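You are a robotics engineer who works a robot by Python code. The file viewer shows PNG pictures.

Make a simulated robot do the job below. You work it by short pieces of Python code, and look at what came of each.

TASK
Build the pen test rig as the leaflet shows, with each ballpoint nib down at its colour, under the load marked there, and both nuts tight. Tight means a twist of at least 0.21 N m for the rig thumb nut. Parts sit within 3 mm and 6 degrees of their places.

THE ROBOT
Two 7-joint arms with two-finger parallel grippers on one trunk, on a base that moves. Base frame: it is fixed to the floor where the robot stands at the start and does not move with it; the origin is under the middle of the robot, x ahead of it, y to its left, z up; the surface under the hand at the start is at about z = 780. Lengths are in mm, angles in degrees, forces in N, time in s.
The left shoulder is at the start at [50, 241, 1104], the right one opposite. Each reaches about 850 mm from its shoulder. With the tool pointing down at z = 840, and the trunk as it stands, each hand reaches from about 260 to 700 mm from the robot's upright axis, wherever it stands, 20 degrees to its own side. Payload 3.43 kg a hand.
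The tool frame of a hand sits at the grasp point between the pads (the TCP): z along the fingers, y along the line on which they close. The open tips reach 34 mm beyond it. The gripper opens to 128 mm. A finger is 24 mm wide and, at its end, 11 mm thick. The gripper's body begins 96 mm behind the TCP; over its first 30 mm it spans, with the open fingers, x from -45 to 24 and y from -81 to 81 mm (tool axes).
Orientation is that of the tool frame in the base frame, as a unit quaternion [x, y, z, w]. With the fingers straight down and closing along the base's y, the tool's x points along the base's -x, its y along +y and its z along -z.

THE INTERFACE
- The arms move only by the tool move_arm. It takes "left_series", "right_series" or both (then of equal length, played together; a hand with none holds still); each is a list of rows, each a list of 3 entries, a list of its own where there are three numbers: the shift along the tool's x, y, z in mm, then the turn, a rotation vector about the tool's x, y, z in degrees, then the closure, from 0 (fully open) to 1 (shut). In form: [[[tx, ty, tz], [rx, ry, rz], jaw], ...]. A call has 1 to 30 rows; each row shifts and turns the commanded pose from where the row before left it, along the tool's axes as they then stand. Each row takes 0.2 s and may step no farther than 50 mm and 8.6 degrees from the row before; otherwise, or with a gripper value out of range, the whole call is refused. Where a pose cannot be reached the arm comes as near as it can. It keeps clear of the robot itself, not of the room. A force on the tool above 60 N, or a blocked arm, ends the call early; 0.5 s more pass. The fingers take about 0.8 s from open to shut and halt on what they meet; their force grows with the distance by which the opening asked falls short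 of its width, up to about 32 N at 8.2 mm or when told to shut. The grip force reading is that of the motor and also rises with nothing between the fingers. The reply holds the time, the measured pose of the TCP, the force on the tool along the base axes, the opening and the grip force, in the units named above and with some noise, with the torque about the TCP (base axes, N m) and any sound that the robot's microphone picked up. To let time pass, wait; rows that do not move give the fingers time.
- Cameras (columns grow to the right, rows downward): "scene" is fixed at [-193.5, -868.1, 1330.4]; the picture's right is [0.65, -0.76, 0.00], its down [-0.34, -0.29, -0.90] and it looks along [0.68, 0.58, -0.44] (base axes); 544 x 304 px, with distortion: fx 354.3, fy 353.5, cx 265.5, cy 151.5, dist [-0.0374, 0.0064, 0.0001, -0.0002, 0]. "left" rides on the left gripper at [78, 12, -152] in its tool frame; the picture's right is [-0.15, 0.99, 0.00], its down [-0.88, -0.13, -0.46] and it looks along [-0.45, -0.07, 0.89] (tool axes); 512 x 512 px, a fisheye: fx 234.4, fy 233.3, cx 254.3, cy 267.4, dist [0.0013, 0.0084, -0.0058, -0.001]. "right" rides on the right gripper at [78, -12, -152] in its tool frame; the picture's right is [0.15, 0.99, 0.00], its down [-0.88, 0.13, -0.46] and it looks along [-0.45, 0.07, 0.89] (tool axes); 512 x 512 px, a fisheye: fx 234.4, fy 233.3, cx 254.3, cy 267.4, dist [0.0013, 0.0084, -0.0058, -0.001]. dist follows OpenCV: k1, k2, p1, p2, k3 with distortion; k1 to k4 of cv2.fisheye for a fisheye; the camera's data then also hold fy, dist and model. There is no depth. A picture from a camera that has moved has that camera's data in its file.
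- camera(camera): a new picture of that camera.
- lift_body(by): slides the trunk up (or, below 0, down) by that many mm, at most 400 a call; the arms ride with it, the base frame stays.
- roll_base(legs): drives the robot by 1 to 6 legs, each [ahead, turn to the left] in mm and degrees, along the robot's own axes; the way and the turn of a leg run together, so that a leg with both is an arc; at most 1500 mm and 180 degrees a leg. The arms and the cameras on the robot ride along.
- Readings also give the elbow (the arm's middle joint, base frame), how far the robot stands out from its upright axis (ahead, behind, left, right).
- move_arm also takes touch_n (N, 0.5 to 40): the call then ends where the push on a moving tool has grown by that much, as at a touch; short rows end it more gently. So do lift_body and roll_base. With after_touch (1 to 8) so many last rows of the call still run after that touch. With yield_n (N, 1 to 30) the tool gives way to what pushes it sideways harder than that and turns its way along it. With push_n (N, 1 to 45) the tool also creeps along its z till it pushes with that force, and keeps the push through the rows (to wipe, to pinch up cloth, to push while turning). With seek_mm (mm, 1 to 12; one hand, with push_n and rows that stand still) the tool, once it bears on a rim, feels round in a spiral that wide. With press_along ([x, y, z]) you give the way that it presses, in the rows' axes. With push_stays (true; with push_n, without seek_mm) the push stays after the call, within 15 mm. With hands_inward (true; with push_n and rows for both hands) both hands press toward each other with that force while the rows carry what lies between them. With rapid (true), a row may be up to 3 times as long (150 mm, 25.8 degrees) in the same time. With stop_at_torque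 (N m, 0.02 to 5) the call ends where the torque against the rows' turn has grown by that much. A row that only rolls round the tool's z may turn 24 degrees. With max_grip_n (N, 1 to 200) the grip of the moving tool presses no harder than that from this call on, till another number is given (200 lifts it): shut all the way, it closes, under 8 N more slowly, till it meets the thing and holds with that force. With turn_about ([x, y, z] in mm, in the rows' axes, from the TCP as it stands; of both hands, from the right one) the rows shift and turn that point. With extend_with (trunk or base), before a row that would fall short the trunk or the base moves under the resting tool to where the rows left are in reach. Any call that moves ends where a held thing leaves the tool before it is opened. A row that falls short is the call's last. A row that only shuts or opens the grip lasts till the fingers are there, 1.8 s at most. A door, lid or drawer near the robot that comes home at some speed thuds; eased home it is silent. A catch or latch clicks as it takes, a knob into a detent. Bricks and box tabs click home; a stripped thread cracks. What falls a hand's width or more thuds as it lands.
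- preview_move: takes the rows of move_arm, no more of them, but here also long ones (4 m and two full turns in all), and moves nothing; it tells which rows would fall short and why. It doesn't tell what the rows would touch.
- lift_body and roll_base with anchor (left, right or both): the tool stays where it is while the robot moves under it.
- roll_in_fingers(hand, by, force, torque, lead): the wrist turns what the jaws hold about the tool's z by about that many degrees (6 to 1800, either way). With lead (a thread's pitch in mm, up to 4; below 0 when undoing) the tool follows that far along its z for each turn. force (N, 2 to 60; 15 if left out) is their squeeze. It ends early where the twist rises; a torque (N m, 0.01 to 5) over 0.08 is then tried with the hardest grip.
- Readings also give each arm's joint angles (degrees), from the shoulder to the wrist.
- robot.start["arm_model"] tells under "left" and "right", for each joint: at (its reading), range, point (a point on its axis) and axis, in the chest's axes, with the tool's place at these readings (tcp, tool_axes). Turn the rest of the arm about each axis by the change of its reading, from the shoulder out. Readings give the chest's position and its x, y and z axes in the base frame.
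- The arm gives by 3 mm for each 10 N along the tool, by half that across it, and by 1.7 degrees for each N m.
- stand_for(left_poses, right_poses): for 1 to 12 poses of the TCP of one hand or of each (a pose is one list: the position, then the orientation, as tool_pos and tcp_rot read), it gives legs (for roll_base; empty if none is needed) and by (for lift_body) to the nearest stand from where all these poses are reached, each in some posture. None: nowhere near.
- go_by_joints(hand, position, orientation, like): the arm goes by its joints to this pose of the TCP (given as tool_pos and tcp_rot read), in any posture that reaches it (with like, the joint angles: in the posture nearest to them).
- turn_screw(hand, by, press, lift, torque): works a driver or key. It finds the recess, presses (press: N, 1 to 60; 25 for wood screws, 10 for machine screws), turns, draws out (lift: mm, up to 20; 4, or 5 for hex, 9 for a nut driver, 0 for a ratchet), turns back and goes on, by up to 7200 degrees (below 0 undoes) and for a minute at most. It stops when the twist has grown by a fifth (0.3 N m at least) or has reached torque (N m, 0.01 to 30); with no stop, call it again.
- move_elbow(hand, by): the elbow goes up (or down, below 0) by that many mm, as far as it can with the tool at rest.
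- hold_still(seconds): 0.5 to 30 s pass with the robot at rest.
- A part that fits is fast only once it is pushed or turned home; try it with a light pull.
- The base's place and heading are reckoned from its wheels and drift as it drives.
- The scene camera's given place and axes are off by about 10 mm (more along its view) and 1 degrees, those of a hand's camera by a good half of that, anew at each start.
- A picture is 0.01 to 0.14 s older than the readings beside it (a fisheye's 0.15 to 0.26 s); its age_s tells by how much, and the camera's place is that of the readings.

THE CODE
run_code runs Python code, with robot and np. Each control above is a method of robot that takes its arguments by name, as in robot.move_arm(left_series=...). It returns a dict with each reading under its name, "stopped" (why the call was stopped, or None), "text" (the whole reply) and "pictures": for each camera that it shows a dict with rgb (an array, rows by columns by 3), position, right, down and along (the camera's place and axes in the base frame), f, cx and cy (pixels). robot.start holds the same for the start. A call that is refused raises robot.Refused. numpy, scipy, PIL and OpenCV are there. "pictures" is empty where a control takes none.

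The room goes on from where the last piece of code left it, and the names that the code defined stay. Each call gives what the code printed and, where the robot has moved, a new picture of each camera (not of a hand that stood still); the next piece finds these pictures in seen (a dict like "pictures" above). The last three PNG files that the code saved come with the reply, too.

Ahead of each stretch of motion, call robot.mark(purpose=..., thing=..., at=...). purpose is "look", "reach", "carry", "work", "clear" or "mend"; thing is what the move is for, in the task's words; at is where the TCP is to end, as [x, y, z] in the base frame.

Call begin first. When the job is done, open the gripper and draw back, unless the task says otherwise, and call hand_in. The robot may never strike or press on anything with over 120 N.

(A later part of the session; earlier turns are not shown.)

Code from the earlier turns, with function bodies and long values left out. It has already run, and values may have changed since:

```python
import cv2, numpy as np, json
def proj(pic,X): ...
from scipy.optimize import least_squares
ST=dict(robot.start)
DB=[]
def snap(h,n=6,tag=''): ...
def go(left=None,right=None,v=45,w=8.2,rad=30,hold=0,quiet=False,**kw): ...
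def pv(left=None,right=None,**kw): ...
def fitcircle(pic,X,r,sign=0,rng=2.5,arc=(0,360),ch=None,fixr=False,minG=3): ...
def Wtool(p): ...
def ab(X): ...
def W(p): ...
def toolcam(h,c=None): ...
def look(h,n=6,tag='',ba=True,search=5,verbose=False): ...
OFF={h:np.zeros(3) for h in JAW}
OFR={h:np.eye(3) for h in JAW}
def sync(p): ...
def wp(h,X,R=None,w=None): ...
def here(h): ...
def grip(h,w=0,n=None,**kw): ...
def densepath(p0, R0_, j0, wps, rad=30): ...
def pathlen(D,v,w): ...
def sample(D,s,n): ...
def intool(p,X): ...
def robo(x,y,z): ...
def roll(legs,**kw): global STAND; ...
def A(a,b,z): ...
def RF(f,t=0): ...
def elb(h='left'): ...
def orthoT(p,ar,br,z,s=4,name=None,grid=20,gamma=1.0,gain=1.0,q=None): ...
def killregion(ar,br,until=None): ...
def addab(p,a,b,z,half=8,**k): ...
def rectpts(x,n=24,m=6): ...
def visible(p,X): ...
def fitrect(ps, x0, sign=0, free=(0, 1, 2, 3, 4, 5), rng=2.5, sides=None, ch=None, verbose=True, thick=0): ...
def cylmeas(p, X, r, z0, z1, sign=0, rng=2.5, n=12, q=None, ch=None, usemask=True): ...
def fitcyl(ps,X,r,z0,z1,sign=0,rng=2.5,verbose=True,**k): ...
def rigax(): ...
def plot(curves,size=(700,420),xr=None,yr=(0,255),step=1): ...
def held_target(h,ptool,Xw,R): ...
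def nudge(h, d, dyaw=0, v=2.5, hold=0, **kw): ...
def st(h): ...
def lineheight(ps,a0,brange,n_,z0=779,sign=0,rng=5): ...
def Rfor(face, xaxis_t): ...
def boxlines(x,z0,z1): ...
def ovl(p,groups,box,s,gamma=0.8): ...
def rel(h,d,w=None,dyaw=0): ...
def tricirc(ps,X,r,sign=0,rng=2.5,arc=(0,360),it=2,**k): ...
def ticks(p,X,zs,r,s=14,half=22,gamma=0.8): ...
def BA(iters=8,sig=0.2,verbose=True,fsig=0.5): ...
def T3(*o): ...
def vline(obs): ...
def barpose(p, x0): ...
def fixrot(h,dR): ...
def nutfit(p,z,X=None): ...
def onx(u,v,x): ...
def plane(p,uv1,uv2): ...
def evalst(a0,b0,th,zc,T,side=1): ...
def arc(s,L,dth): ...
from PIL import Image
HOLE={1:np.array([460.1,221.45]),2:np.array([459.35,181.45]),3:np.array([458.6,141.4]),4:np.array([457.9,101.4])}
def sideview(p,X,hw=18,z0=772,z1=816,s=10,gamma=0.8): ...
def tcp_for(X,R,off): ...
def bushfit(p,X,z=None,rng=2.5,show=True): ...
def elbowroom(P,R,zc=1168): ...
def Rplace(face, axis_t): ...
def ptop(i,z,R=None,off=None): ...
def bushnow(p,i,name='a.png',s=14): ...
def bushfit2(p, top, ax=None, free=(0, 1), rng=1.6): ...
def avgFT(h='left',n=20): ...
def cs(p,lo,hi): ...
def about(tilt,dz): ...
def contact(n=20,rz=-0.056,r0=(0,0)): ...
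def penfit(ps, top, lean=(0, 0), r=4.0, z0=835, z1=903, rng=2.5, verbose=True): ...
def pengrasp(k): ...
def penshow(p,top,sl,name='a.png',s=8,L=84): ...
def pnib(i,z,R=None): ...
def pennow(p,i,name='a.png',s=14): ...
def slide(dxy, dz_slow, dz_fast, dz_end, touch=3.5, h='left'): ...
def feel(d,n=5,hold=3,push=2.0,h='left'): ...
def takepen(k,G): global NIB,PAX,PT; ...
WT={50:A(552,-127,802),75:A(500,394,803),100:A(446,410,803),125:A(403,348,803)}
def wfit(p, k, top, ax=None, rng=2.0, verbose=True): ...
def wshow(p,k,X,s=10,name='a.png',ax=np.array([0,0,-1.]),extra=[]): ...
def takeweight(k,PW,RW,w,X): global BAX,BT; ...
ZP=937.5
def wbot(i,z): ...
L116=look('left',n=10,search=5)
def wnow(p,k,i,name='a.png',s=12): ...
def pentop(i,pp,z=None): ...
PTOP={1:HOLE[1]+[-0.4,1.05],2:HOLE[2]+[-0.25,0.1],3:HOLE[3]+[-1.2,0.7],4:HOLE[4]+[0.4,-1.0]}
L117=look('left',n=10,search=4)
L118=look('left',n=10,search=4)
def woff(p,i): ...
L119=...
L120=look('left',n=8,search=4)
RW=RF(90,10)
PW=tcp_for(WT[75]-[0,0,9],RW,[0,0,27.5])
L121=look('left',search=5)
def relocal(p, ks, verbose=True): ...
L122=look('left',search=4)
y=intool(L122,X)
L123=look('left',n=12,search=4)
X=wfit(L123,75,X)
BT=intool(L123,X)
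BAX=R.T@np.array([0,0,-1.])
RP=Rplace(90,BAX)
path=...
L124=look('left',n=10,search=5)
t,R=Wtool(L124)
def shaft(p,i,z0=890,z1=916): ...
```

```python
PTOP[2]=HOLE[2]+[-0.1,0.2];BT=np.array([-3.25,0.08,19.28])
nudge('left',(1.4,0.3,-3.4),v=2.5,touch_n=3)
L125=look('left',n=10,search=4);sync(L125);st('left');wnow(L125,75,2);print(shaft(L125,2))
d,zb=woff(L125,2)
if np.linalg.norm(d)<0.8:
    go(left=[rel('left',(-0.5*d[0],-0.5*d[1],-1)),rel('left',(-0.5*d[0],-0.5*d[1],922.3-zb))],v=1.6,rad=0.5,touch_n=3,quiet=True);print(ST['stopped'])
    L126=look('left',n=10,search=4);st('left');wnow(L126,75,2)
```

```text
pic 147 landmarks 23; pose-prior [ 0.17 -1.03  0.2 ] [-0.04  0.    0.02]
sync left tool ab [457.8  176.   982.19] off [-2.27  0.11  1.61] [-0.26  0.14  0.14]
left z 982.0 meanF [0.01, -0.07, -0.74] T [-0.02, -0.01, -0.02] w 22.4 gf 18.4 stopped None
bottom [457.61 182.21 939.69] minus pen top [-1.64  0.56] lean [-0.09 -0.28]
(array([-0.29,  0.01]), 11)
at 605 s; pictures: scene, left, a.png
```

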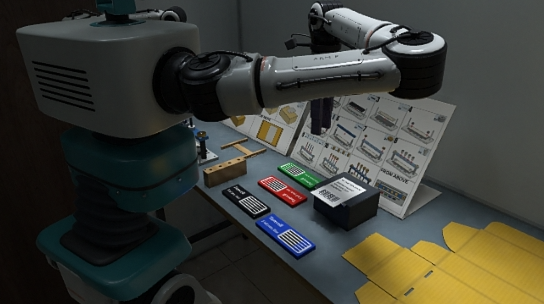

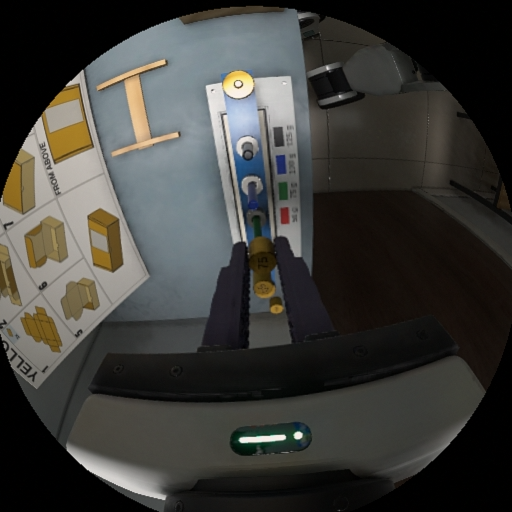

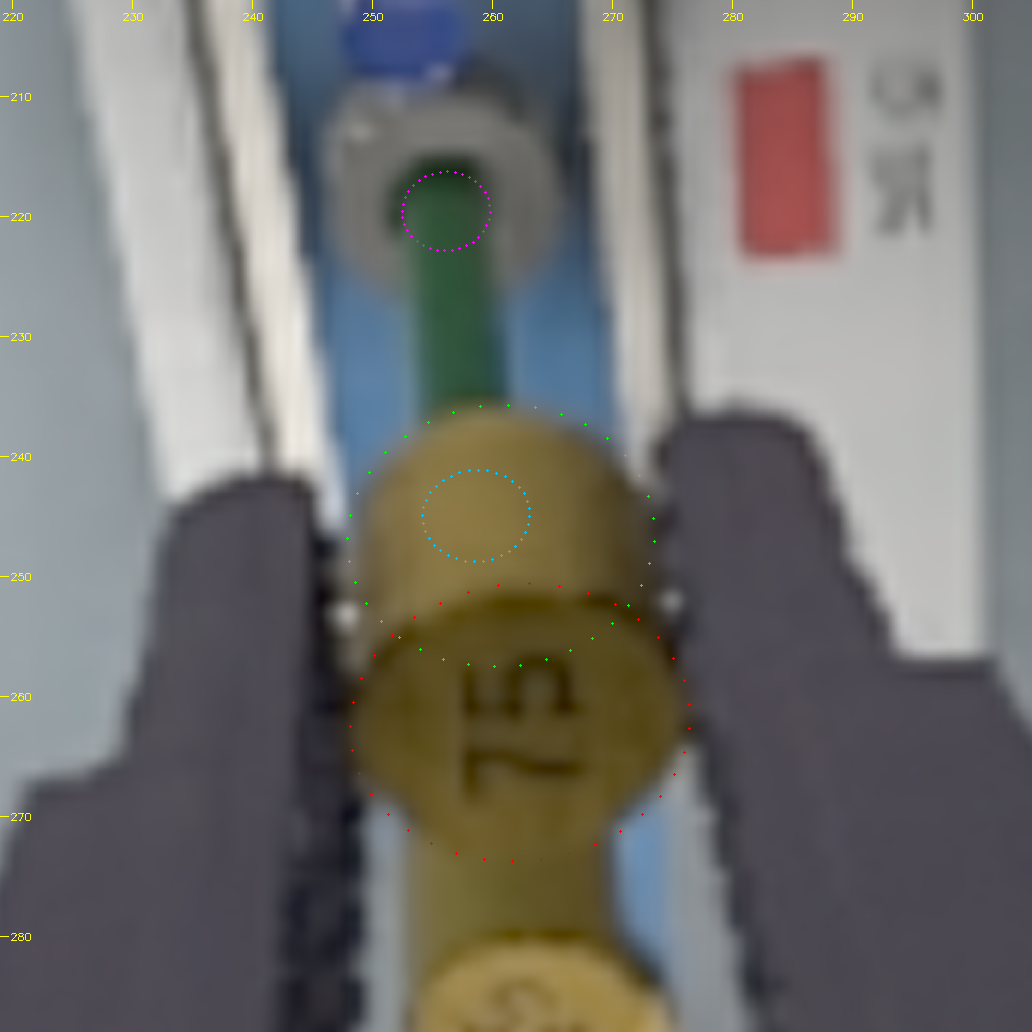

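```python
def seat(k,i,d,dz):
    nudge('left',(d[0],d[1],dz),v=2.5,touch_n=3)
    p=look('left',n=10,search=4);sync(p);st('left');wnow(p,k,i);print(shaft(p,i))
    d,zb=woff(p,i)
    if np.linalg.norm(d)<0.85:
        go(left=[rel('left',(-0.5*d[0],-0.5*d[1],-1)),rel('left',(-0.5*d[0],-0.5*d[1],922.0-zb))],v=1.6,rad=0.5,touch_n=3,quiet=True);print(ST['stopped'])
        p=look('left',n=10,search=4);st('left');wnow(p,k,i)
    return p
L126=seat(75,2,(1.3,-0.6),-1.0)
```

```text
pic 148 landmarks 23; pose-prior [ 0.08 -0.28  0.93] [ 0.02 -0.01  0.  ]
sync left tool ab [459.15 175.01 980.15] off [-2.29 -0.28  0.56] [-0.22  0.15  0.15]
left z 979.3 meanF [-0.12, -0.09, -0.78] T [-0.01, -0.04, 0.02] w 22.4 gf 18.5 stopped None
bottom [458.95 181.24 937.65] minus pen top [-0.3  -0.41] lean [-0.11 -0.24]
(array([ 0.03, -0.  ]), 8)
None
pic 149 landmarks 21; pose-prior [0.11 0.04 0.22] [ 0.01  0.   -0.01]
left z 965.8 meanF [-0.01, -0.14, 2.47] T [0.02, 0.04, -0.02] w 22.4 gf 18.3 stopped None
bottom [459.43 180.95 923.58] minus pen top [ 0.18 -0.7 ] lean [-0.01 -0.11]
at 609 s; pictures: scene, left, a.png
```

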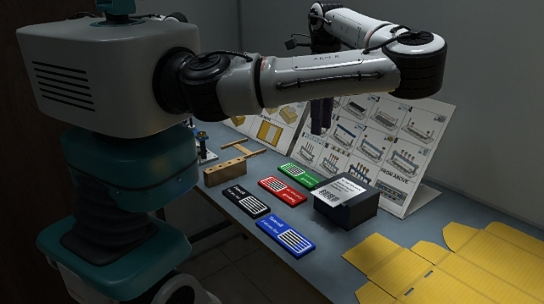

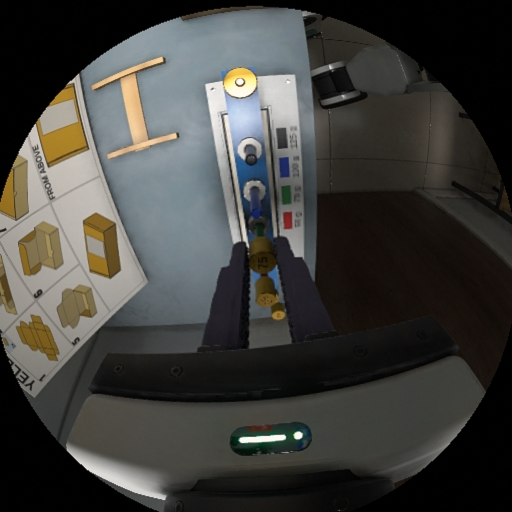

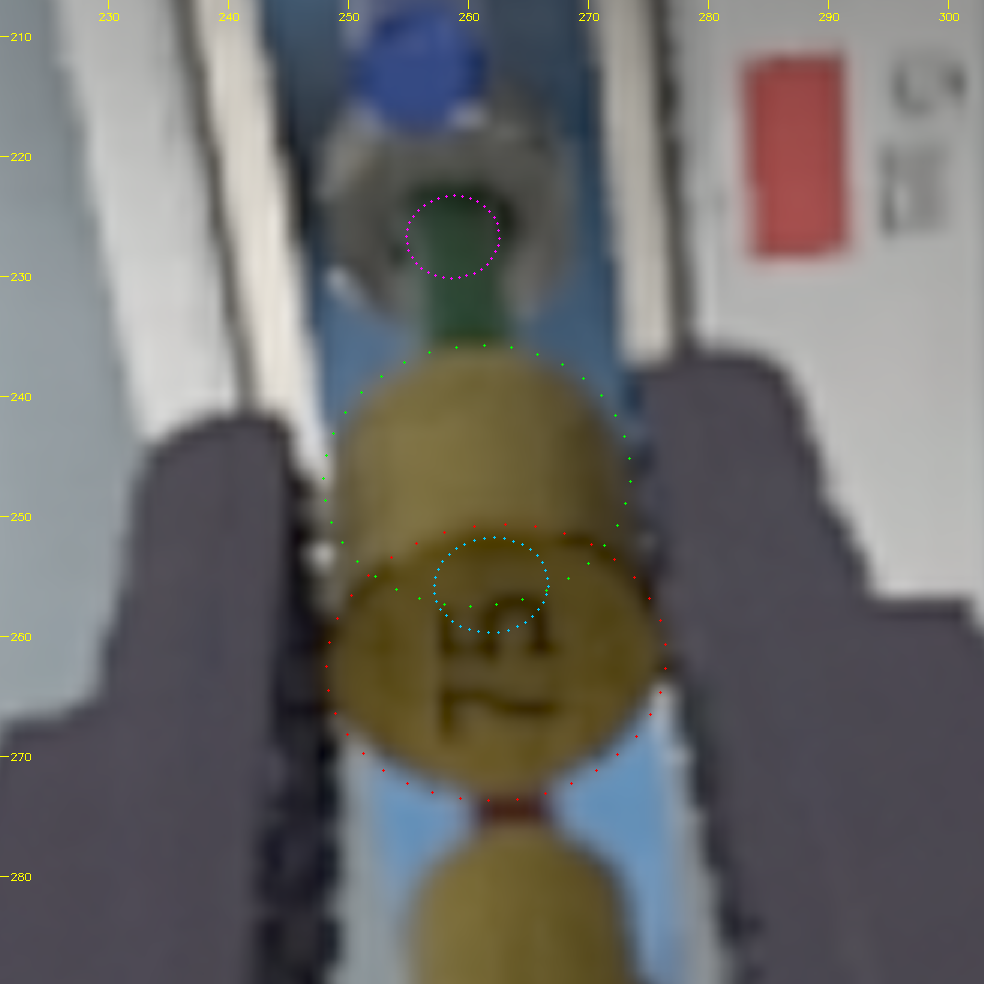

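```python
robot.mark(purpose='clear',thing='75 g weight',at=list(rel('left',(0,0,35))[0]))
grip('left',35)
L127=look('left',n=8,search=4);X=wfit(L127,75,A(*PTOP[2],947.6));print((ab(X)[:2]-HOLE[2]).round(2))
killregion((480,520),(375,415),until=145)
PW=tcp_for(WT[100]-[0,0,9],RW,[0,0,27.5]);print(ab(PW))
OFF['left']=np.array([-0.7,0.,0.]);OFR['left']=np.eye(3)
path=[rel('left',(0,0,42),35),wp('left',A(452,290,1005),RW,38),wp('left',PW+A(0,-8,130),RW,38),wp('left',PW+A(0,0,70),RW,38),wp('left',PW+[0,0,26],RW,38)]
pv(left=path)
robot.mark(purpose='reach',thing='100 g weight',at=list(wp('left',PW)[0]))
go(left=path,v=26,rad=15);elb()
L128=look('left',search=5);relocal(L128,(100,125));sync(L128);X=wfit(L128,100,WT[100]);wshow(L128,100,X)
```

```text
t 609.5 stopped None | 
 left pos [481.9, 92.6, 964.5] F [0.2, -0.6, 0.7] T [-0.01, 0.01, -0.01] w 35.3 gf 0.0 q [94.5, 48.8, -88.7, 115.2, 88.4, -100.0, 137.6] el [298.4, 298.1, 1181.6]
 left joints allow a turn about the tool's z of: [310.0, -30.0] base [103.9, -198.9, 8.7] chest z 1162.2
pic 150 landmarks 22; pose-prior [ 0.12 -0.76  0.5 ] [-0.03 -0.02  0.  ]
weight shift [ 0.91 -1.39] res [(-0.01, 25), (-0.07, 25), (0.55, 21)] in tool [-2.55 -0.58 18.03]
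[ 0.81 -1.19]
[447.33860861 407.00154776 820.18221321]
every row is in reach
left err [-2.17  0.75 -0.98] [-0.48 -0.03  0.21] rows 16
t 613.7 stopped None | 
 left pos [507.7, 323.6, 845.2] F [0.4, 0.3, -0.5] T [-0.02, -0.01, 0.02] w 38.2 gf 0.1 q [80.9, 66.8, -93.3, 90.1, 76.6, -79.4, 97.5] el [214.0, 342.5, 1137.5]
 left joints allow a turn about the tool's z of: [270.0, -70.0] base [103.9, -198.9, 8.7] chest z 1162.4
elbow ab [ 153.  377. 1138.]
pic 151 landmarks 2; pose-prior [ 0.43 -0.73  0.16] [-0.03 -0.02  0.01]
shift [-0.23 -0.38  0.12] res px [ 0.1 -0.1 -0.1  0.2 -0.  -0.1]
shift [-0.   -0.    0.02] res px [ 0.1 -0.1 -0.1  0.2 -0.  -0.1]
sync left tool ab [445.47 405.57 845.57] off [-2.81 -1.08 -0.61] [-0.41 -0.1   0.22]
weight shift [0.11 0.05] res [(-0.15, 25), (-0.15, 25), (0.21, 21)] in tool [ 1.1  -1.88 43.91]
at 614 s; pictures: scene, left, a.png
```

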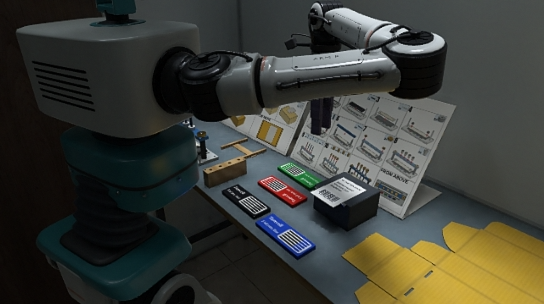

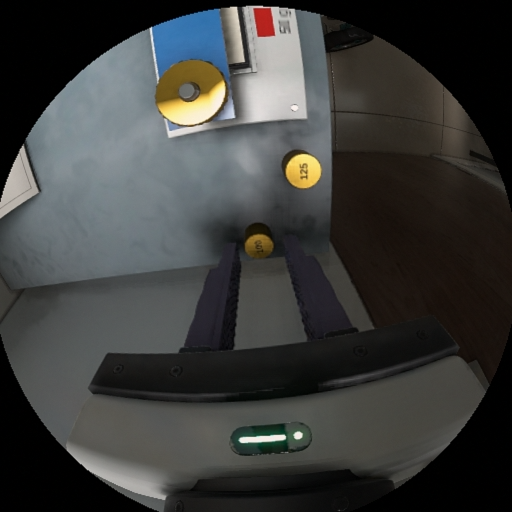

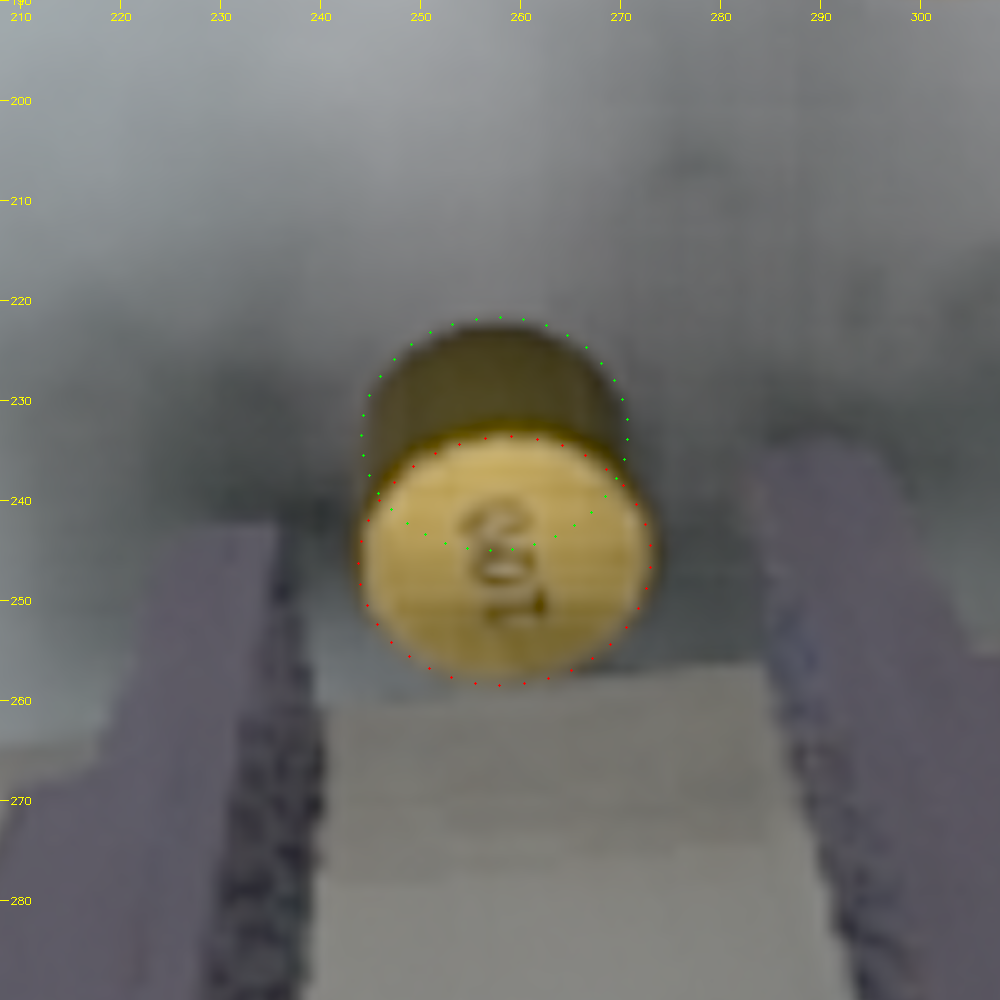

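```python
OFF['left']=np.array([-2.1,-1.0,-0.3]);OFR['left']=np.eye(3)
go(left=[wp('left',PW+[0,0,14],RW,36),wp('left',PW,RW,36)],v=8,rad=5,touch_n=4,quiet=True);print(ST['stopped'])
L129=look('left',search=4);relocal(L129,(100,125));X=wfit(L129,100,WT[100]);y=intool(L129,X);print(ab(Wtool(L129)[0]),ST['left_tool_pos'])
assert abs(y[1])<2.2 and abs(y[0]+1.6)<3 and not ST['stopped']
grip('left',0,20);L130=look('left',n=12,search=4);st('left');relocal(L130,(125,));X=wfit(L130,100,X);t,R=Wtool(L130);print(ab(t))
BT=intool(L130,X);BAX=R.T@np.array([0,0,-1.]);wshow(L130,100,X,s=14)
```

```text
None
pic 152 landmarks 0; pose-prior [-0. -0.  0.] [0. 0. 0.]
shift [-0.8  -0.31  0.35] res px [ 0.1  0.  -0.2  0.1  0.  -0.1]
shift [-0.01  0.    0.04] res px [ 0.1  0.  -0.3  0.1  0.  -0.1]
weight shift [ 0.09 -0.04] res [(-0.03, 25), (-0.08, 25), (0.02, 21)] in tool [-1.7  -0.33 18.38]
[447.06303487 407.00583193 819.93833234] [510.7, 323.7, 819.6]
t 617.3 stopped None | 
 left pos [510.7, 323.8, 819.7] F [0.2, -0.8, -0.5] T [0.01, 0.01, 0.03] w 25.6 gf 18.7 q [78.0, 65.5, -93.8, 88.1, 75.6, -76.0, 97.6] el [217.3, 339.4, 1131.0]
 left joints allow a turn about the tool's z of: [270.0, -70.0] base [103.9, -198.9, 8.7] chest z 1162.4
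pic 153 landmarks 0; pose-prior [ 0.  0. -0.] [-0.  0. -0.]
left z 819.7 meanF [0.02, -0.06, 0.3] T [0.01, 0.04, -0.01] w 25.6 gf 18.7 stopped None
shift [-0.77 -0.39  0.31] res px [-0.1  0.2  0.  -0.1]
shift [-0.02  0.01  0.05] res px [-0.2  0.2  0.  -0.1]
weight shift [-0.41 -0.08] res [(-0.1, 25), (-0.13, 25), (-0.11, 21)] in tool [-1.58  0.1  18.43]
[447.09766488 407.03857751 820.01297217]
at 618 s; pictures: scene, left, a.png
```

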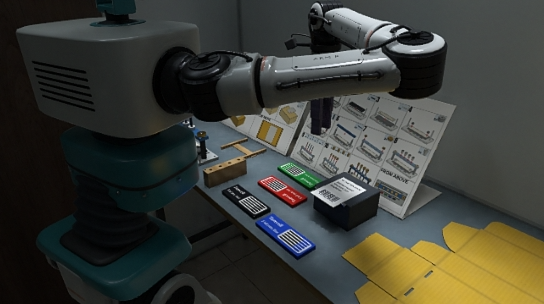

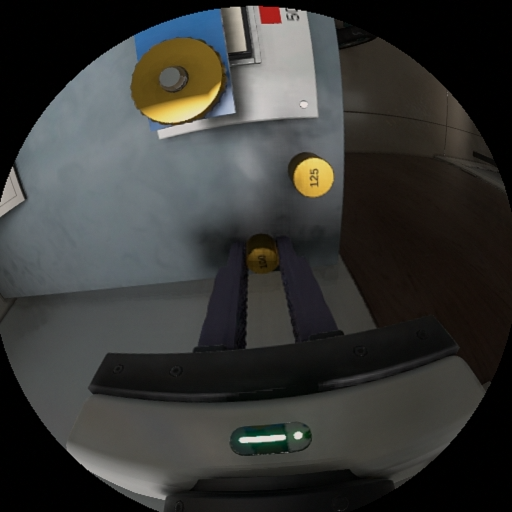

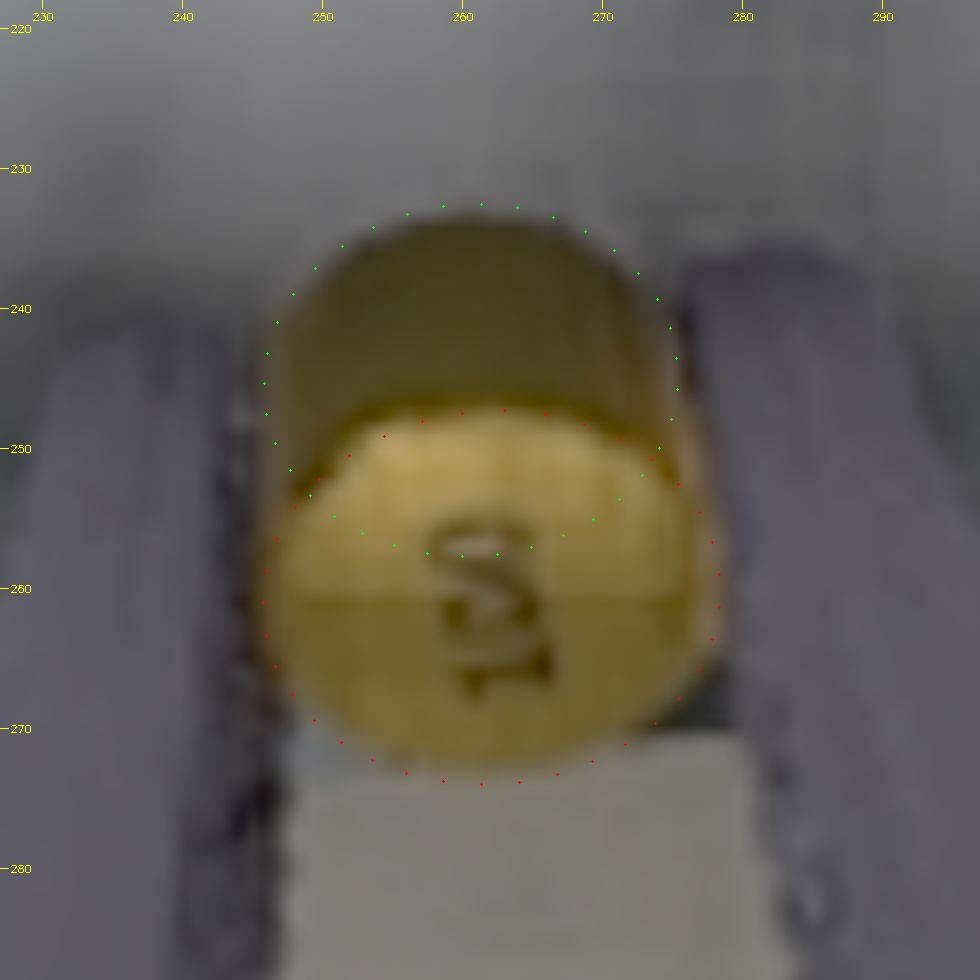

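```python
pentop(3,[L126,L127]);pentop(4,[L126,L127])
BT[1]=0.08;RP=Rplace(90,BAX);PTOP[3]=HOLE[3]+[0.2,0.6]
OFF['left']=np.array([-0.8,-0.7,0.5]);OFR['left']=np.eye(3)
path=[rel('left',(0,-3,110)),wp('left',A(452,310,1016),RP),wp('left',wbot(3,ZP+40)+A(0,12,0),RP),wp('left',wbot(3,ZP+28),RP)]
robot.mark(purpose='carry',thing='100 g weight',at=list(wp('left',wbot(3,ZP-14))[0]))
go(left=path,v=24,rad=12);elb()
L131=look('left',n=10,search=5);sync(L131);st('left');wnow(L131,100,3);pentop(3,[L131]);print(shaft(L131,3,890,930))
t,R=Wtool(L131);wfit(L131,100,t+R@BT,R@BAX,rng=1.2);
```

```text
149 [0.85 0.64] 7.9 | 150 [0.35 1.5 ] 7.4 | 
149 [-1.06 -0.49] 8.4 | 150 [-1.   -0.31] 8.4 | 
left err [-0.3  -0.45  2.19] [ 0.06 -0.03  0.2 ] rows 19
t 622.0 stopped None | 
 left pos [475.7, 55.4, 1009.1] F [-0.3, 0.4, -0.6] T [0.02, -0.01, 0.0] w 25.6 gf 18.8 q [102.9, 42.9, -89.4, 114.9, 96.7, -102.1, 143.5] el [318.6, 276.9, 1212.8]
 left joints allow a turn about the tool's z of: [310.0, -30.0] base [103.9, -198.9, 8.7] chest z 1159.4
elbow ab [ 267.  330. 1213.]
pic 154 landmarks 21; pose-prior [ 0.12 -0.01  0.48] [ 0.01  0.01 -0.02]
sync left tool ab [ 459.6   137.62 1008.93] off [-0.01 -0.6   2.02] [-0.06 -0.01  0.15]
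left z 1009.1 meanF [-0.33, 0.34, -1.03] T [-0.01, -0.03, 0.02] w 25.6 gf 19.5 stopped None
bottom [459.57 142.19 967.02] minus pen top [0.77 0.19] lean [ 0.02 -0.06]
154 [0.13 0.74] 7.8 | 
(array([ 0.42, -0.01]), 6)
weight shift [-0.22 -0.11] res [(0.11, 25), (0.1, 25), (0.26, 21)] in tool [-1.47  0.3  18.41]
at 623 s; pictures: scene, left, a.png
```

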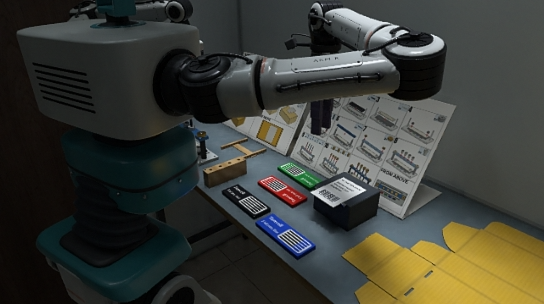

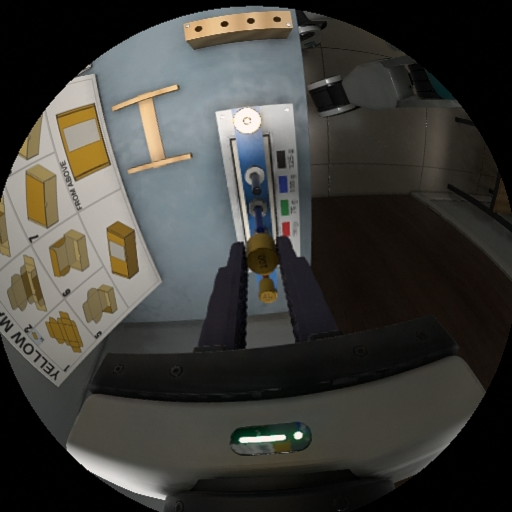

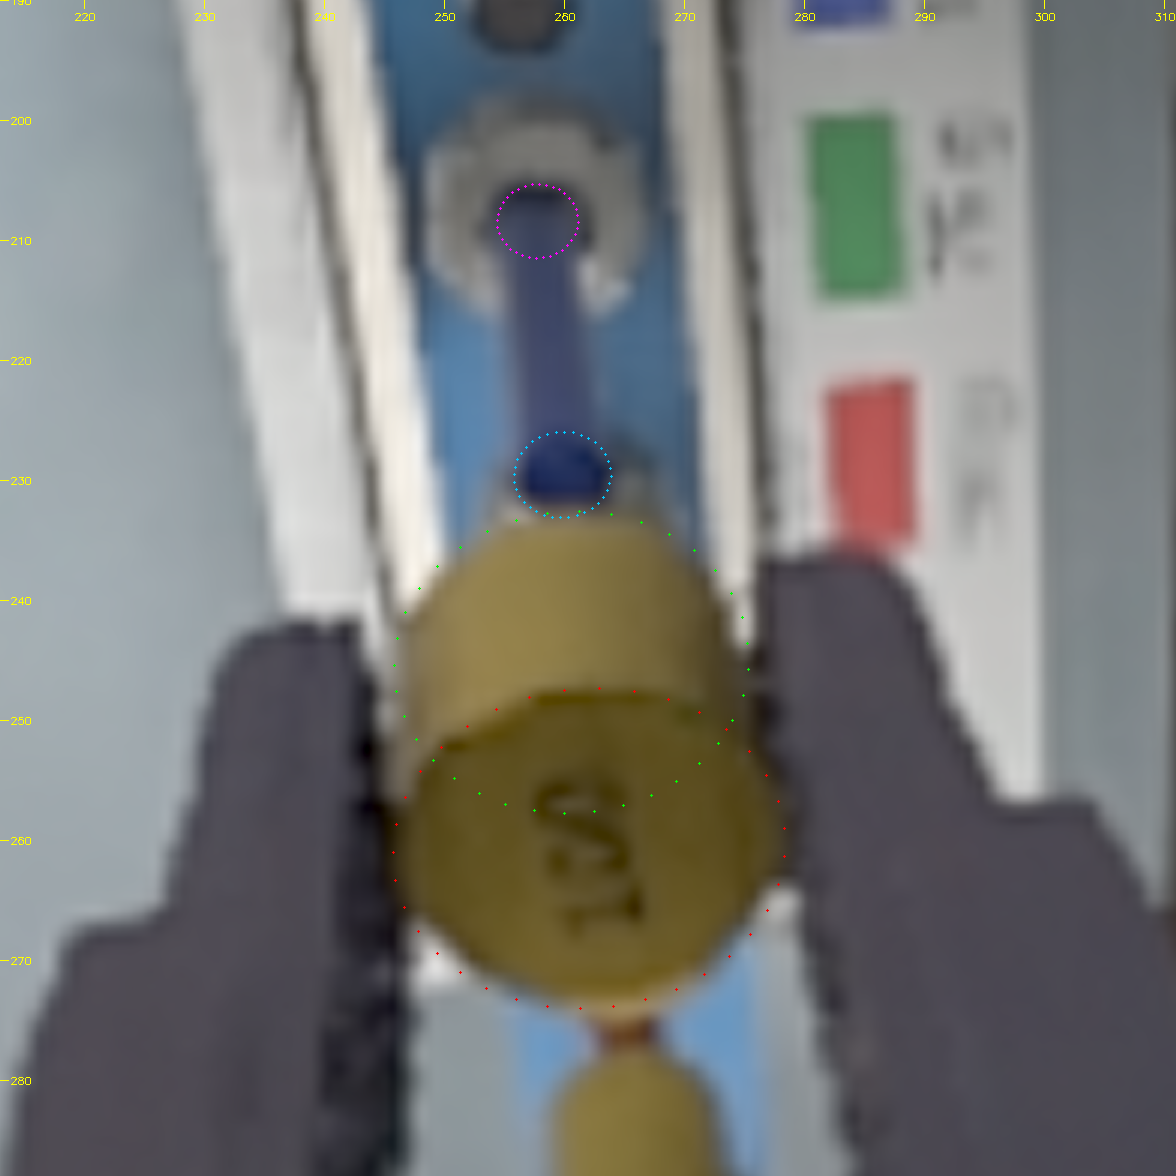

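```python
PTOP[3]=HOLE[3]+[0.2,0.7];BT=np.array([-1.52,0.15,18.42])
def lower(k,i,d,dz):
    go(left=[rel('left',(d[0],d[1],dz/2)),rel('left',(d[0],d[1],dz))],v=6,rad=3,touch_n=3,quiet=True);print(ST['stopped'])
    p=look('left',n=10,search=4);sync(p);st('left');wnow(p,k,i);print(shaft(p,i))
    d,zb=woff(p,i)
    if np.linalg.norm(d)<0.85:
        go(left=[rel('left',(-0.6*d[0],-0.6*d[1],-1)),rel('left',(-0.6*d[0],-0.6*d[1],922.2-zb))],v=1.6,rad=0.5,touch_n=3,quiet=True);print(ST['stopped'])
        p=look('left',n=10,search=4);st('left');wnow(p,k,i)
    return p
L132=lower(100,3,(-0.6,-0.1),-26)
```

```text
None
pic 155 landmarks 19; pose-prior [ 0.23 -0.17  1.  ] [ 0.01 -0.   -0.04]
sync left tool ab [456.79 137.08 981.88] off [-2.26 -0.65  0.97] [ 0.03 -0.02  0.17]
left z 980.3 meanF [-0.36, -0.14, -0.73] T [0.01, -0.02, -0.01] w 25.6 gf 18.5 stopped None
bottom [456.68 141.66 939.97] minus pen top [-2.12 -0.44] lean [0.01 0.03]
(array([ 0.18, -0.01]), 13)
at 625 s; pictures: scene, left, a.png
```

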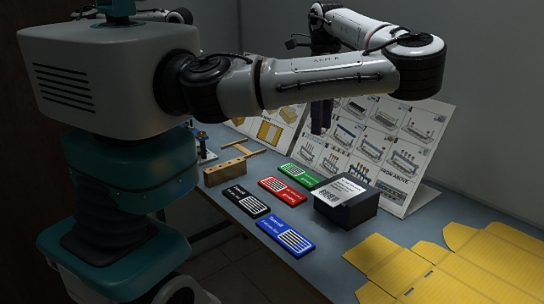

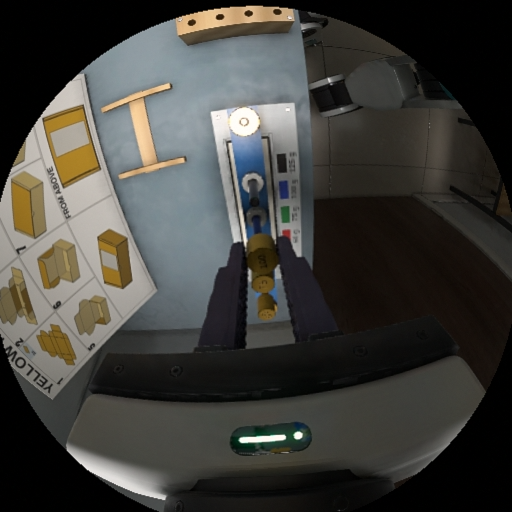

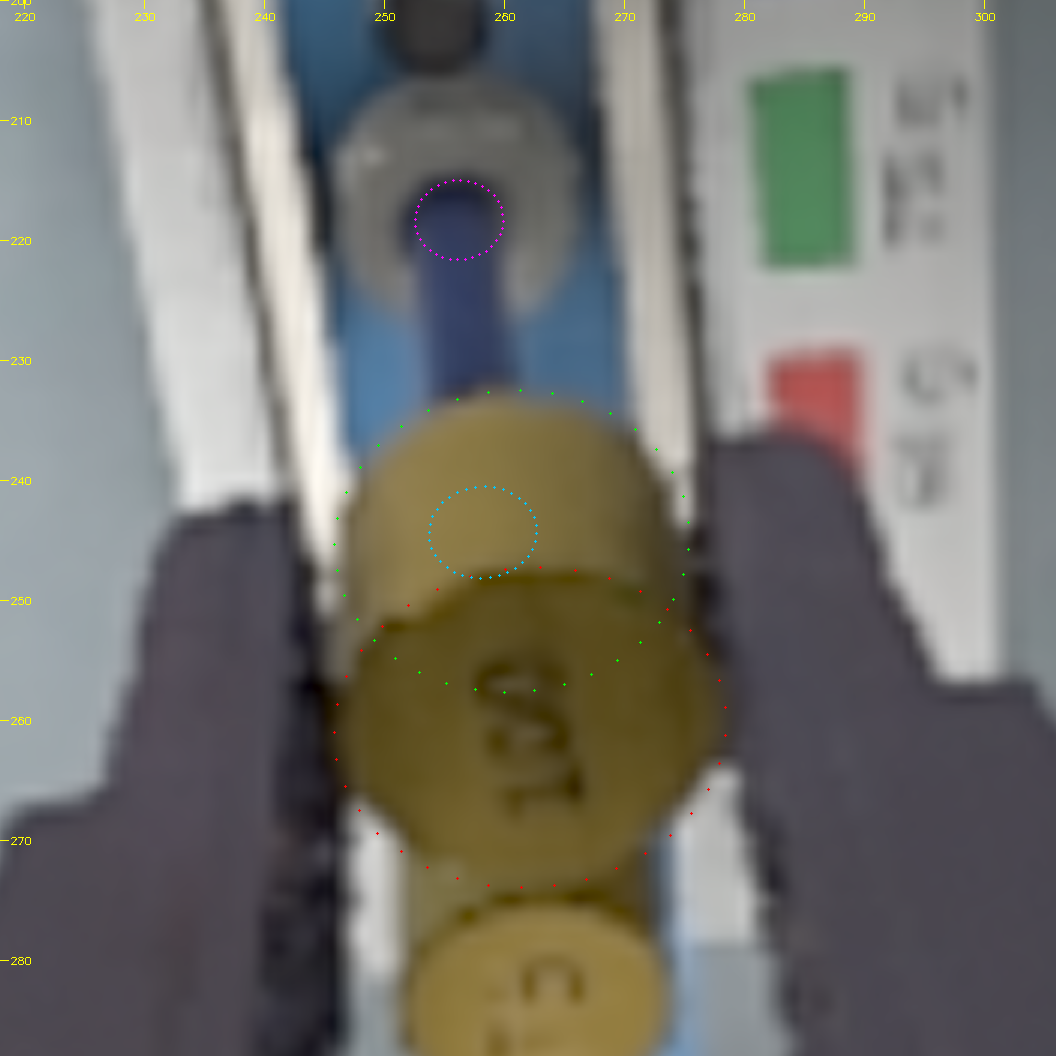

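```python
L133=seat(100,3,(2.1,0.3),-1.2)
```

```text
pic 156 landmarks 19; pose-prior [-0.24 -0.03  0.61] [ 0.01  0.02 -0.01]
sync left tool ab [458.9  136.98 980.28] off [-2.31 -1.05  0.56] [ 0.07 -0.01  0.16]
left z 979.7 meanF [0.09, 0.18, -1.01] T [-0.02, 0.0, -0.01] w 25.6 gf 18.5 stopped None
bottom [458.79 141.59 938.37] minus pen top [-0.01 -0.51] lean [-0.    0.07]
(array([ 0.31, -0.01]), 10)
stopped in row 12 (left hand): the force on the tool changed by as much as was asked; the commanded pose now lies on the row's line, as far along as the tool got
pic 157 landmarks 17; pose-prior [0.09 0.03 0.54] [-0.    0.02 -0.  ]
left z 964.6 meanF [-0.26, -0.17, 0.01] T [0.0, 0.0, 0.04] w 25.6 gf 19.3 stopped None
bottom [459.57 141.69 923.77] minus pen top [ 0.77 -0.41] lean [0. 0.]
at 629 s; pictures: scene, left, a.png
```

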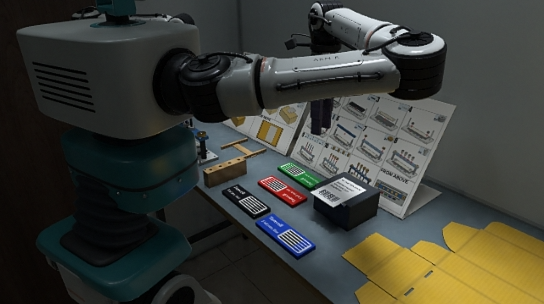

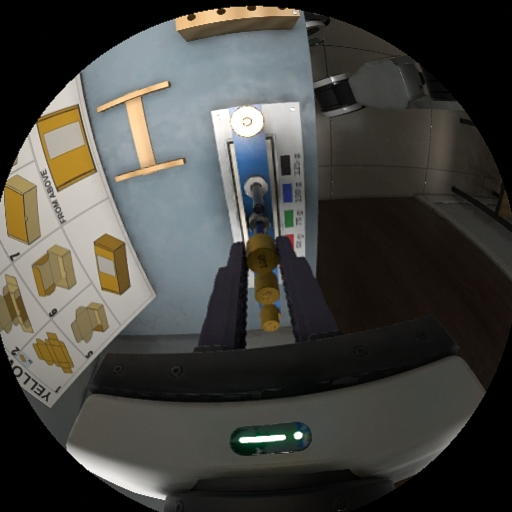

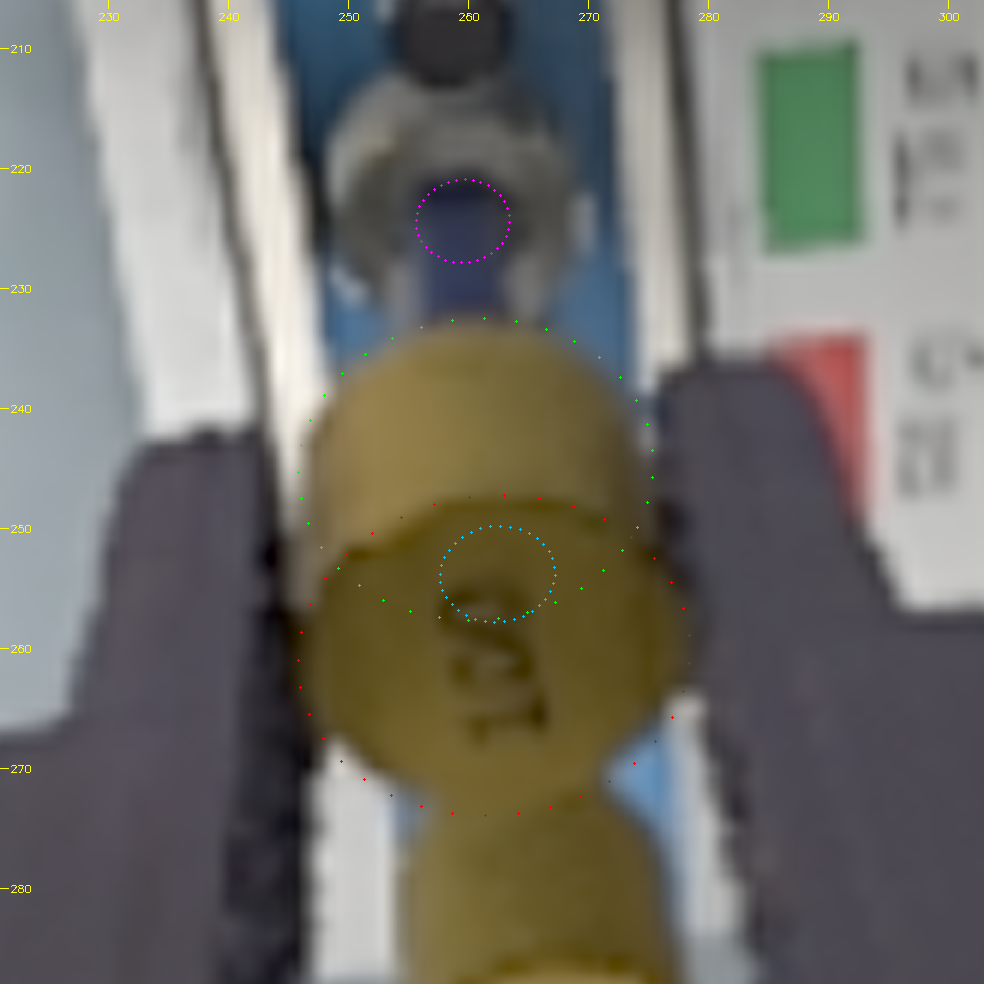

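```python
robot.mark(purpose='clear',thing='100 g weight',at=list(rel('left',(0,0,35))[0]))
grip('left',38)
L134=look('left',n=8,search=4);X=wfit(L134,100,A(*PTOP[3],947.6));print((ab(X)[:2]-HOLE[3]).round(2));pentop(4,[L133,L134])
killregion((425,470),(392,432),until=153)
PW=tcp_for(WT[125]-[0,0,9],RW,[0,0,27.5]);print(ab(PW))
OFF['left']=np.array([-2.0,-0.6,-0.4]);OFR['left']=np.eye(3)
path=[rel('left',(0,0,44),38),wp('left',A(420,285,1005),RW,41),wp('left',PW+A(0,-3,140),RW,41),wp('left',PW+A(0,0,70),RW,41),wp('left',PW+[0,0,26],RW,41)]
pv(left=path)
robot.mark(purpose='reach',thing='125 g weight',at=list(wp('left',PW)[0]))
go(left=path,v=26,rad=15);elb()
L135=look('left',search=5);relocal(L135,(125,));sync(L135);X=wfit(L135,125,WT[125]);wshow(L135,125,X)
```

```text
t 630.1 stopped None | 
 left pos [476.5, 54.8, 964.6] F [-0.9, 0.0, -0.4] T [0.0, 0.04, -0.02] w 38.5 gf 0.0 q [98.8, 43.3, -93.1, 116.5, 91.4, -97.5, 144.5] el [319.2, 278.2, 1198.4]
 left joints allow a turn about the tool's z of: [310.0, -20.0] base [103.9, -198.9, 8.7] chest z 1161.7
pic 158 landmarks 17; pose-prior [0.11 0.02 0.56] [ 0.    0.02 -0.01]
weight shift [ 0.79 -1.03] res [(-0.08, 22), (-0.17, 25), (0.45, 21)] in tool [-0.88  0.11 18.47]
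[ 0.99 -0.33]
157 [-1.06 -0.21] 8.3 | 158 [-1.09 -0.22] 8.5 | 
[404.57411879 343.64880677 820.18221321]
every row is in reach
left err [-1.23 -0.9  -0.58] [-0.39  0.05  0.14] rows 16
t 634.3 stopped None | 
 left pos [457.1, 267.3, 846.0] F [0.7, -0.9, -0.1] T [0.03, -0.02, 0.02] w 41.6 gf 0.0 q [85.4, 71.9, -100.3, 108.1, 74.8, -79.8, 110.6] el [188.8, 350.2, 1150.8]
 left joints allow a turn about the tool's z of: [280.0, -60.0] base [103.9, -198.9, 8.7] chest z 1162.9
elbow ab [ 127.  380. 1151.]
pic 159 landmarks 10; pose-prior [ 0.38 -0.54  0.19] [-0.03 -0.02  0.04]
shift [-0.15 -0.51 -0.05] res px [ 0.   0.4 -0.  -0.2]
shift [-0.02 -0.04  0.04] res px [-0.   0.4 -0.  -0.2]
sync left tool ab [406.43 342.46 845.33] off [-0.39 -2.07 -1.25] [-0.52  0.03  0.12]
weight shift [-0.05 -0.38] res [(-0.21, 25), (-0.2, 25), (-0.27, 21)] in tool [ 1.61  1.93 43.56]
at 635 s; pictures: scene, left, a.png
```

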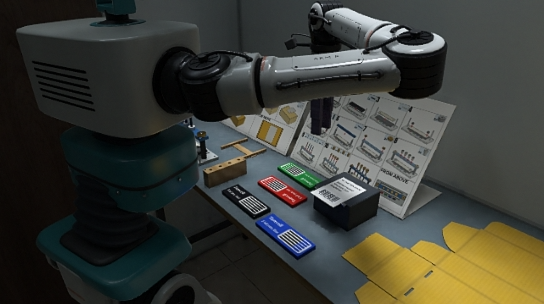

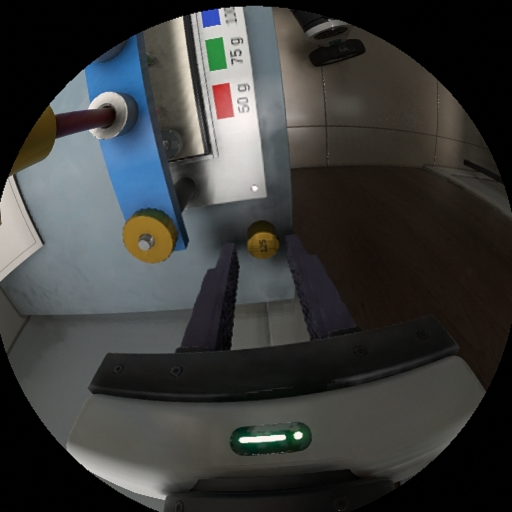

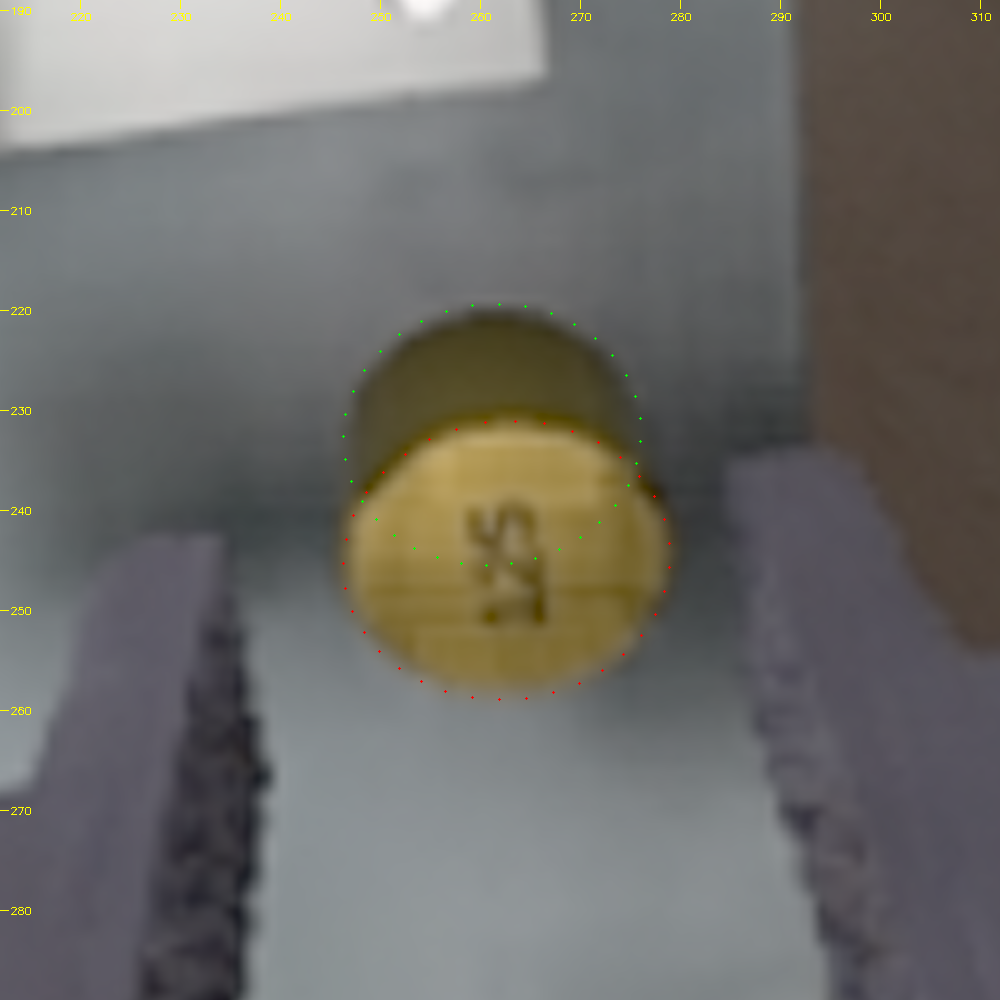

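```python
OFF['left']=np.array([-0.5,-1.4,-0.6]);OFR['left']=np.eye(3)
go(left=[wp('left',PW+[0,0,14],RW,39),wp('left',PW,RW,39)],v=8,rad=5,touch_n=4,quiet=True);print(ST['stopped'])
L136=look('left',search=4);relocal(L136,(125,));X=wfit(L136,125,WT[125]);y=intool(L136,X);print(ab(Wtool(L136)[0]),ST['left_tool_pos'])
assert abs(y[1])<2.2 and abs(y[0]+1.6)<3 and not ST['stopped']
grip('left',0,20);L137=look('left',n=12,search=4);st('left');X=wfit(L137,125,X);t,R=Wtool(L137);print(ab(t))
BT=intool(L137,X);BAX=R.T@np.array([0,0,-1.]);wshow(L137,125,X,s=14)
```

```text
None
pic 160 landmarks 8; pose-prior [-0.04 -0.62  0.17] [-0.03  0.    0.04]
shift [-0.24 -0.4   0.03] res px [ 0.1  0.3 -0.  -0.1]
shift [-0.03 -0.03  0.04] res px [ 0.   0.3 -0.  -0.1]
weight shift [-0.02 -0.3 ] res [(-0.22, 25), (-0.25, 25), (-0.17, 21)] in tool [-1.34  0.34 18.11]
[404.85610434 343.79294713 819.7384146 ] [457.6, 268.5, 819.2]
t 637.7 stopped None | 
 left pos [457.3, 269.1, 819.4] F [0.6, 0.7, -0.3] T [0.01, -0.01, 0.05] w 28.2 gf 18.2 q [82.2, 71.3, -101.1, 106.7, 72.6, -76.2, 110.9] el [189.5, 348.1, 1144.8]
 left joints allow a turn about the tool's z of: [280.0, -60.0] base [103.9, -198.9, 8.7] chest z 1162.9
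pic 161 landmarks 8; pose-prior [-0.23 -0.27  0.05] [-0.01  0.01  0.04]
left z 819.4 meanF [0.34, -0.01, 0.04] T [-0.02, -0.01, 0.0] w 28.1 gf 18.6 stopped None
weight shift [0.11 0.57] res [(-0.18, 25), (-0.18, 25), (-0.24, 21)] in tool [-0.93  0.06 18.45]
[404.69295144 344.68583552 820.13710292]
at 638 s; pictures: scene, left, a.png
```

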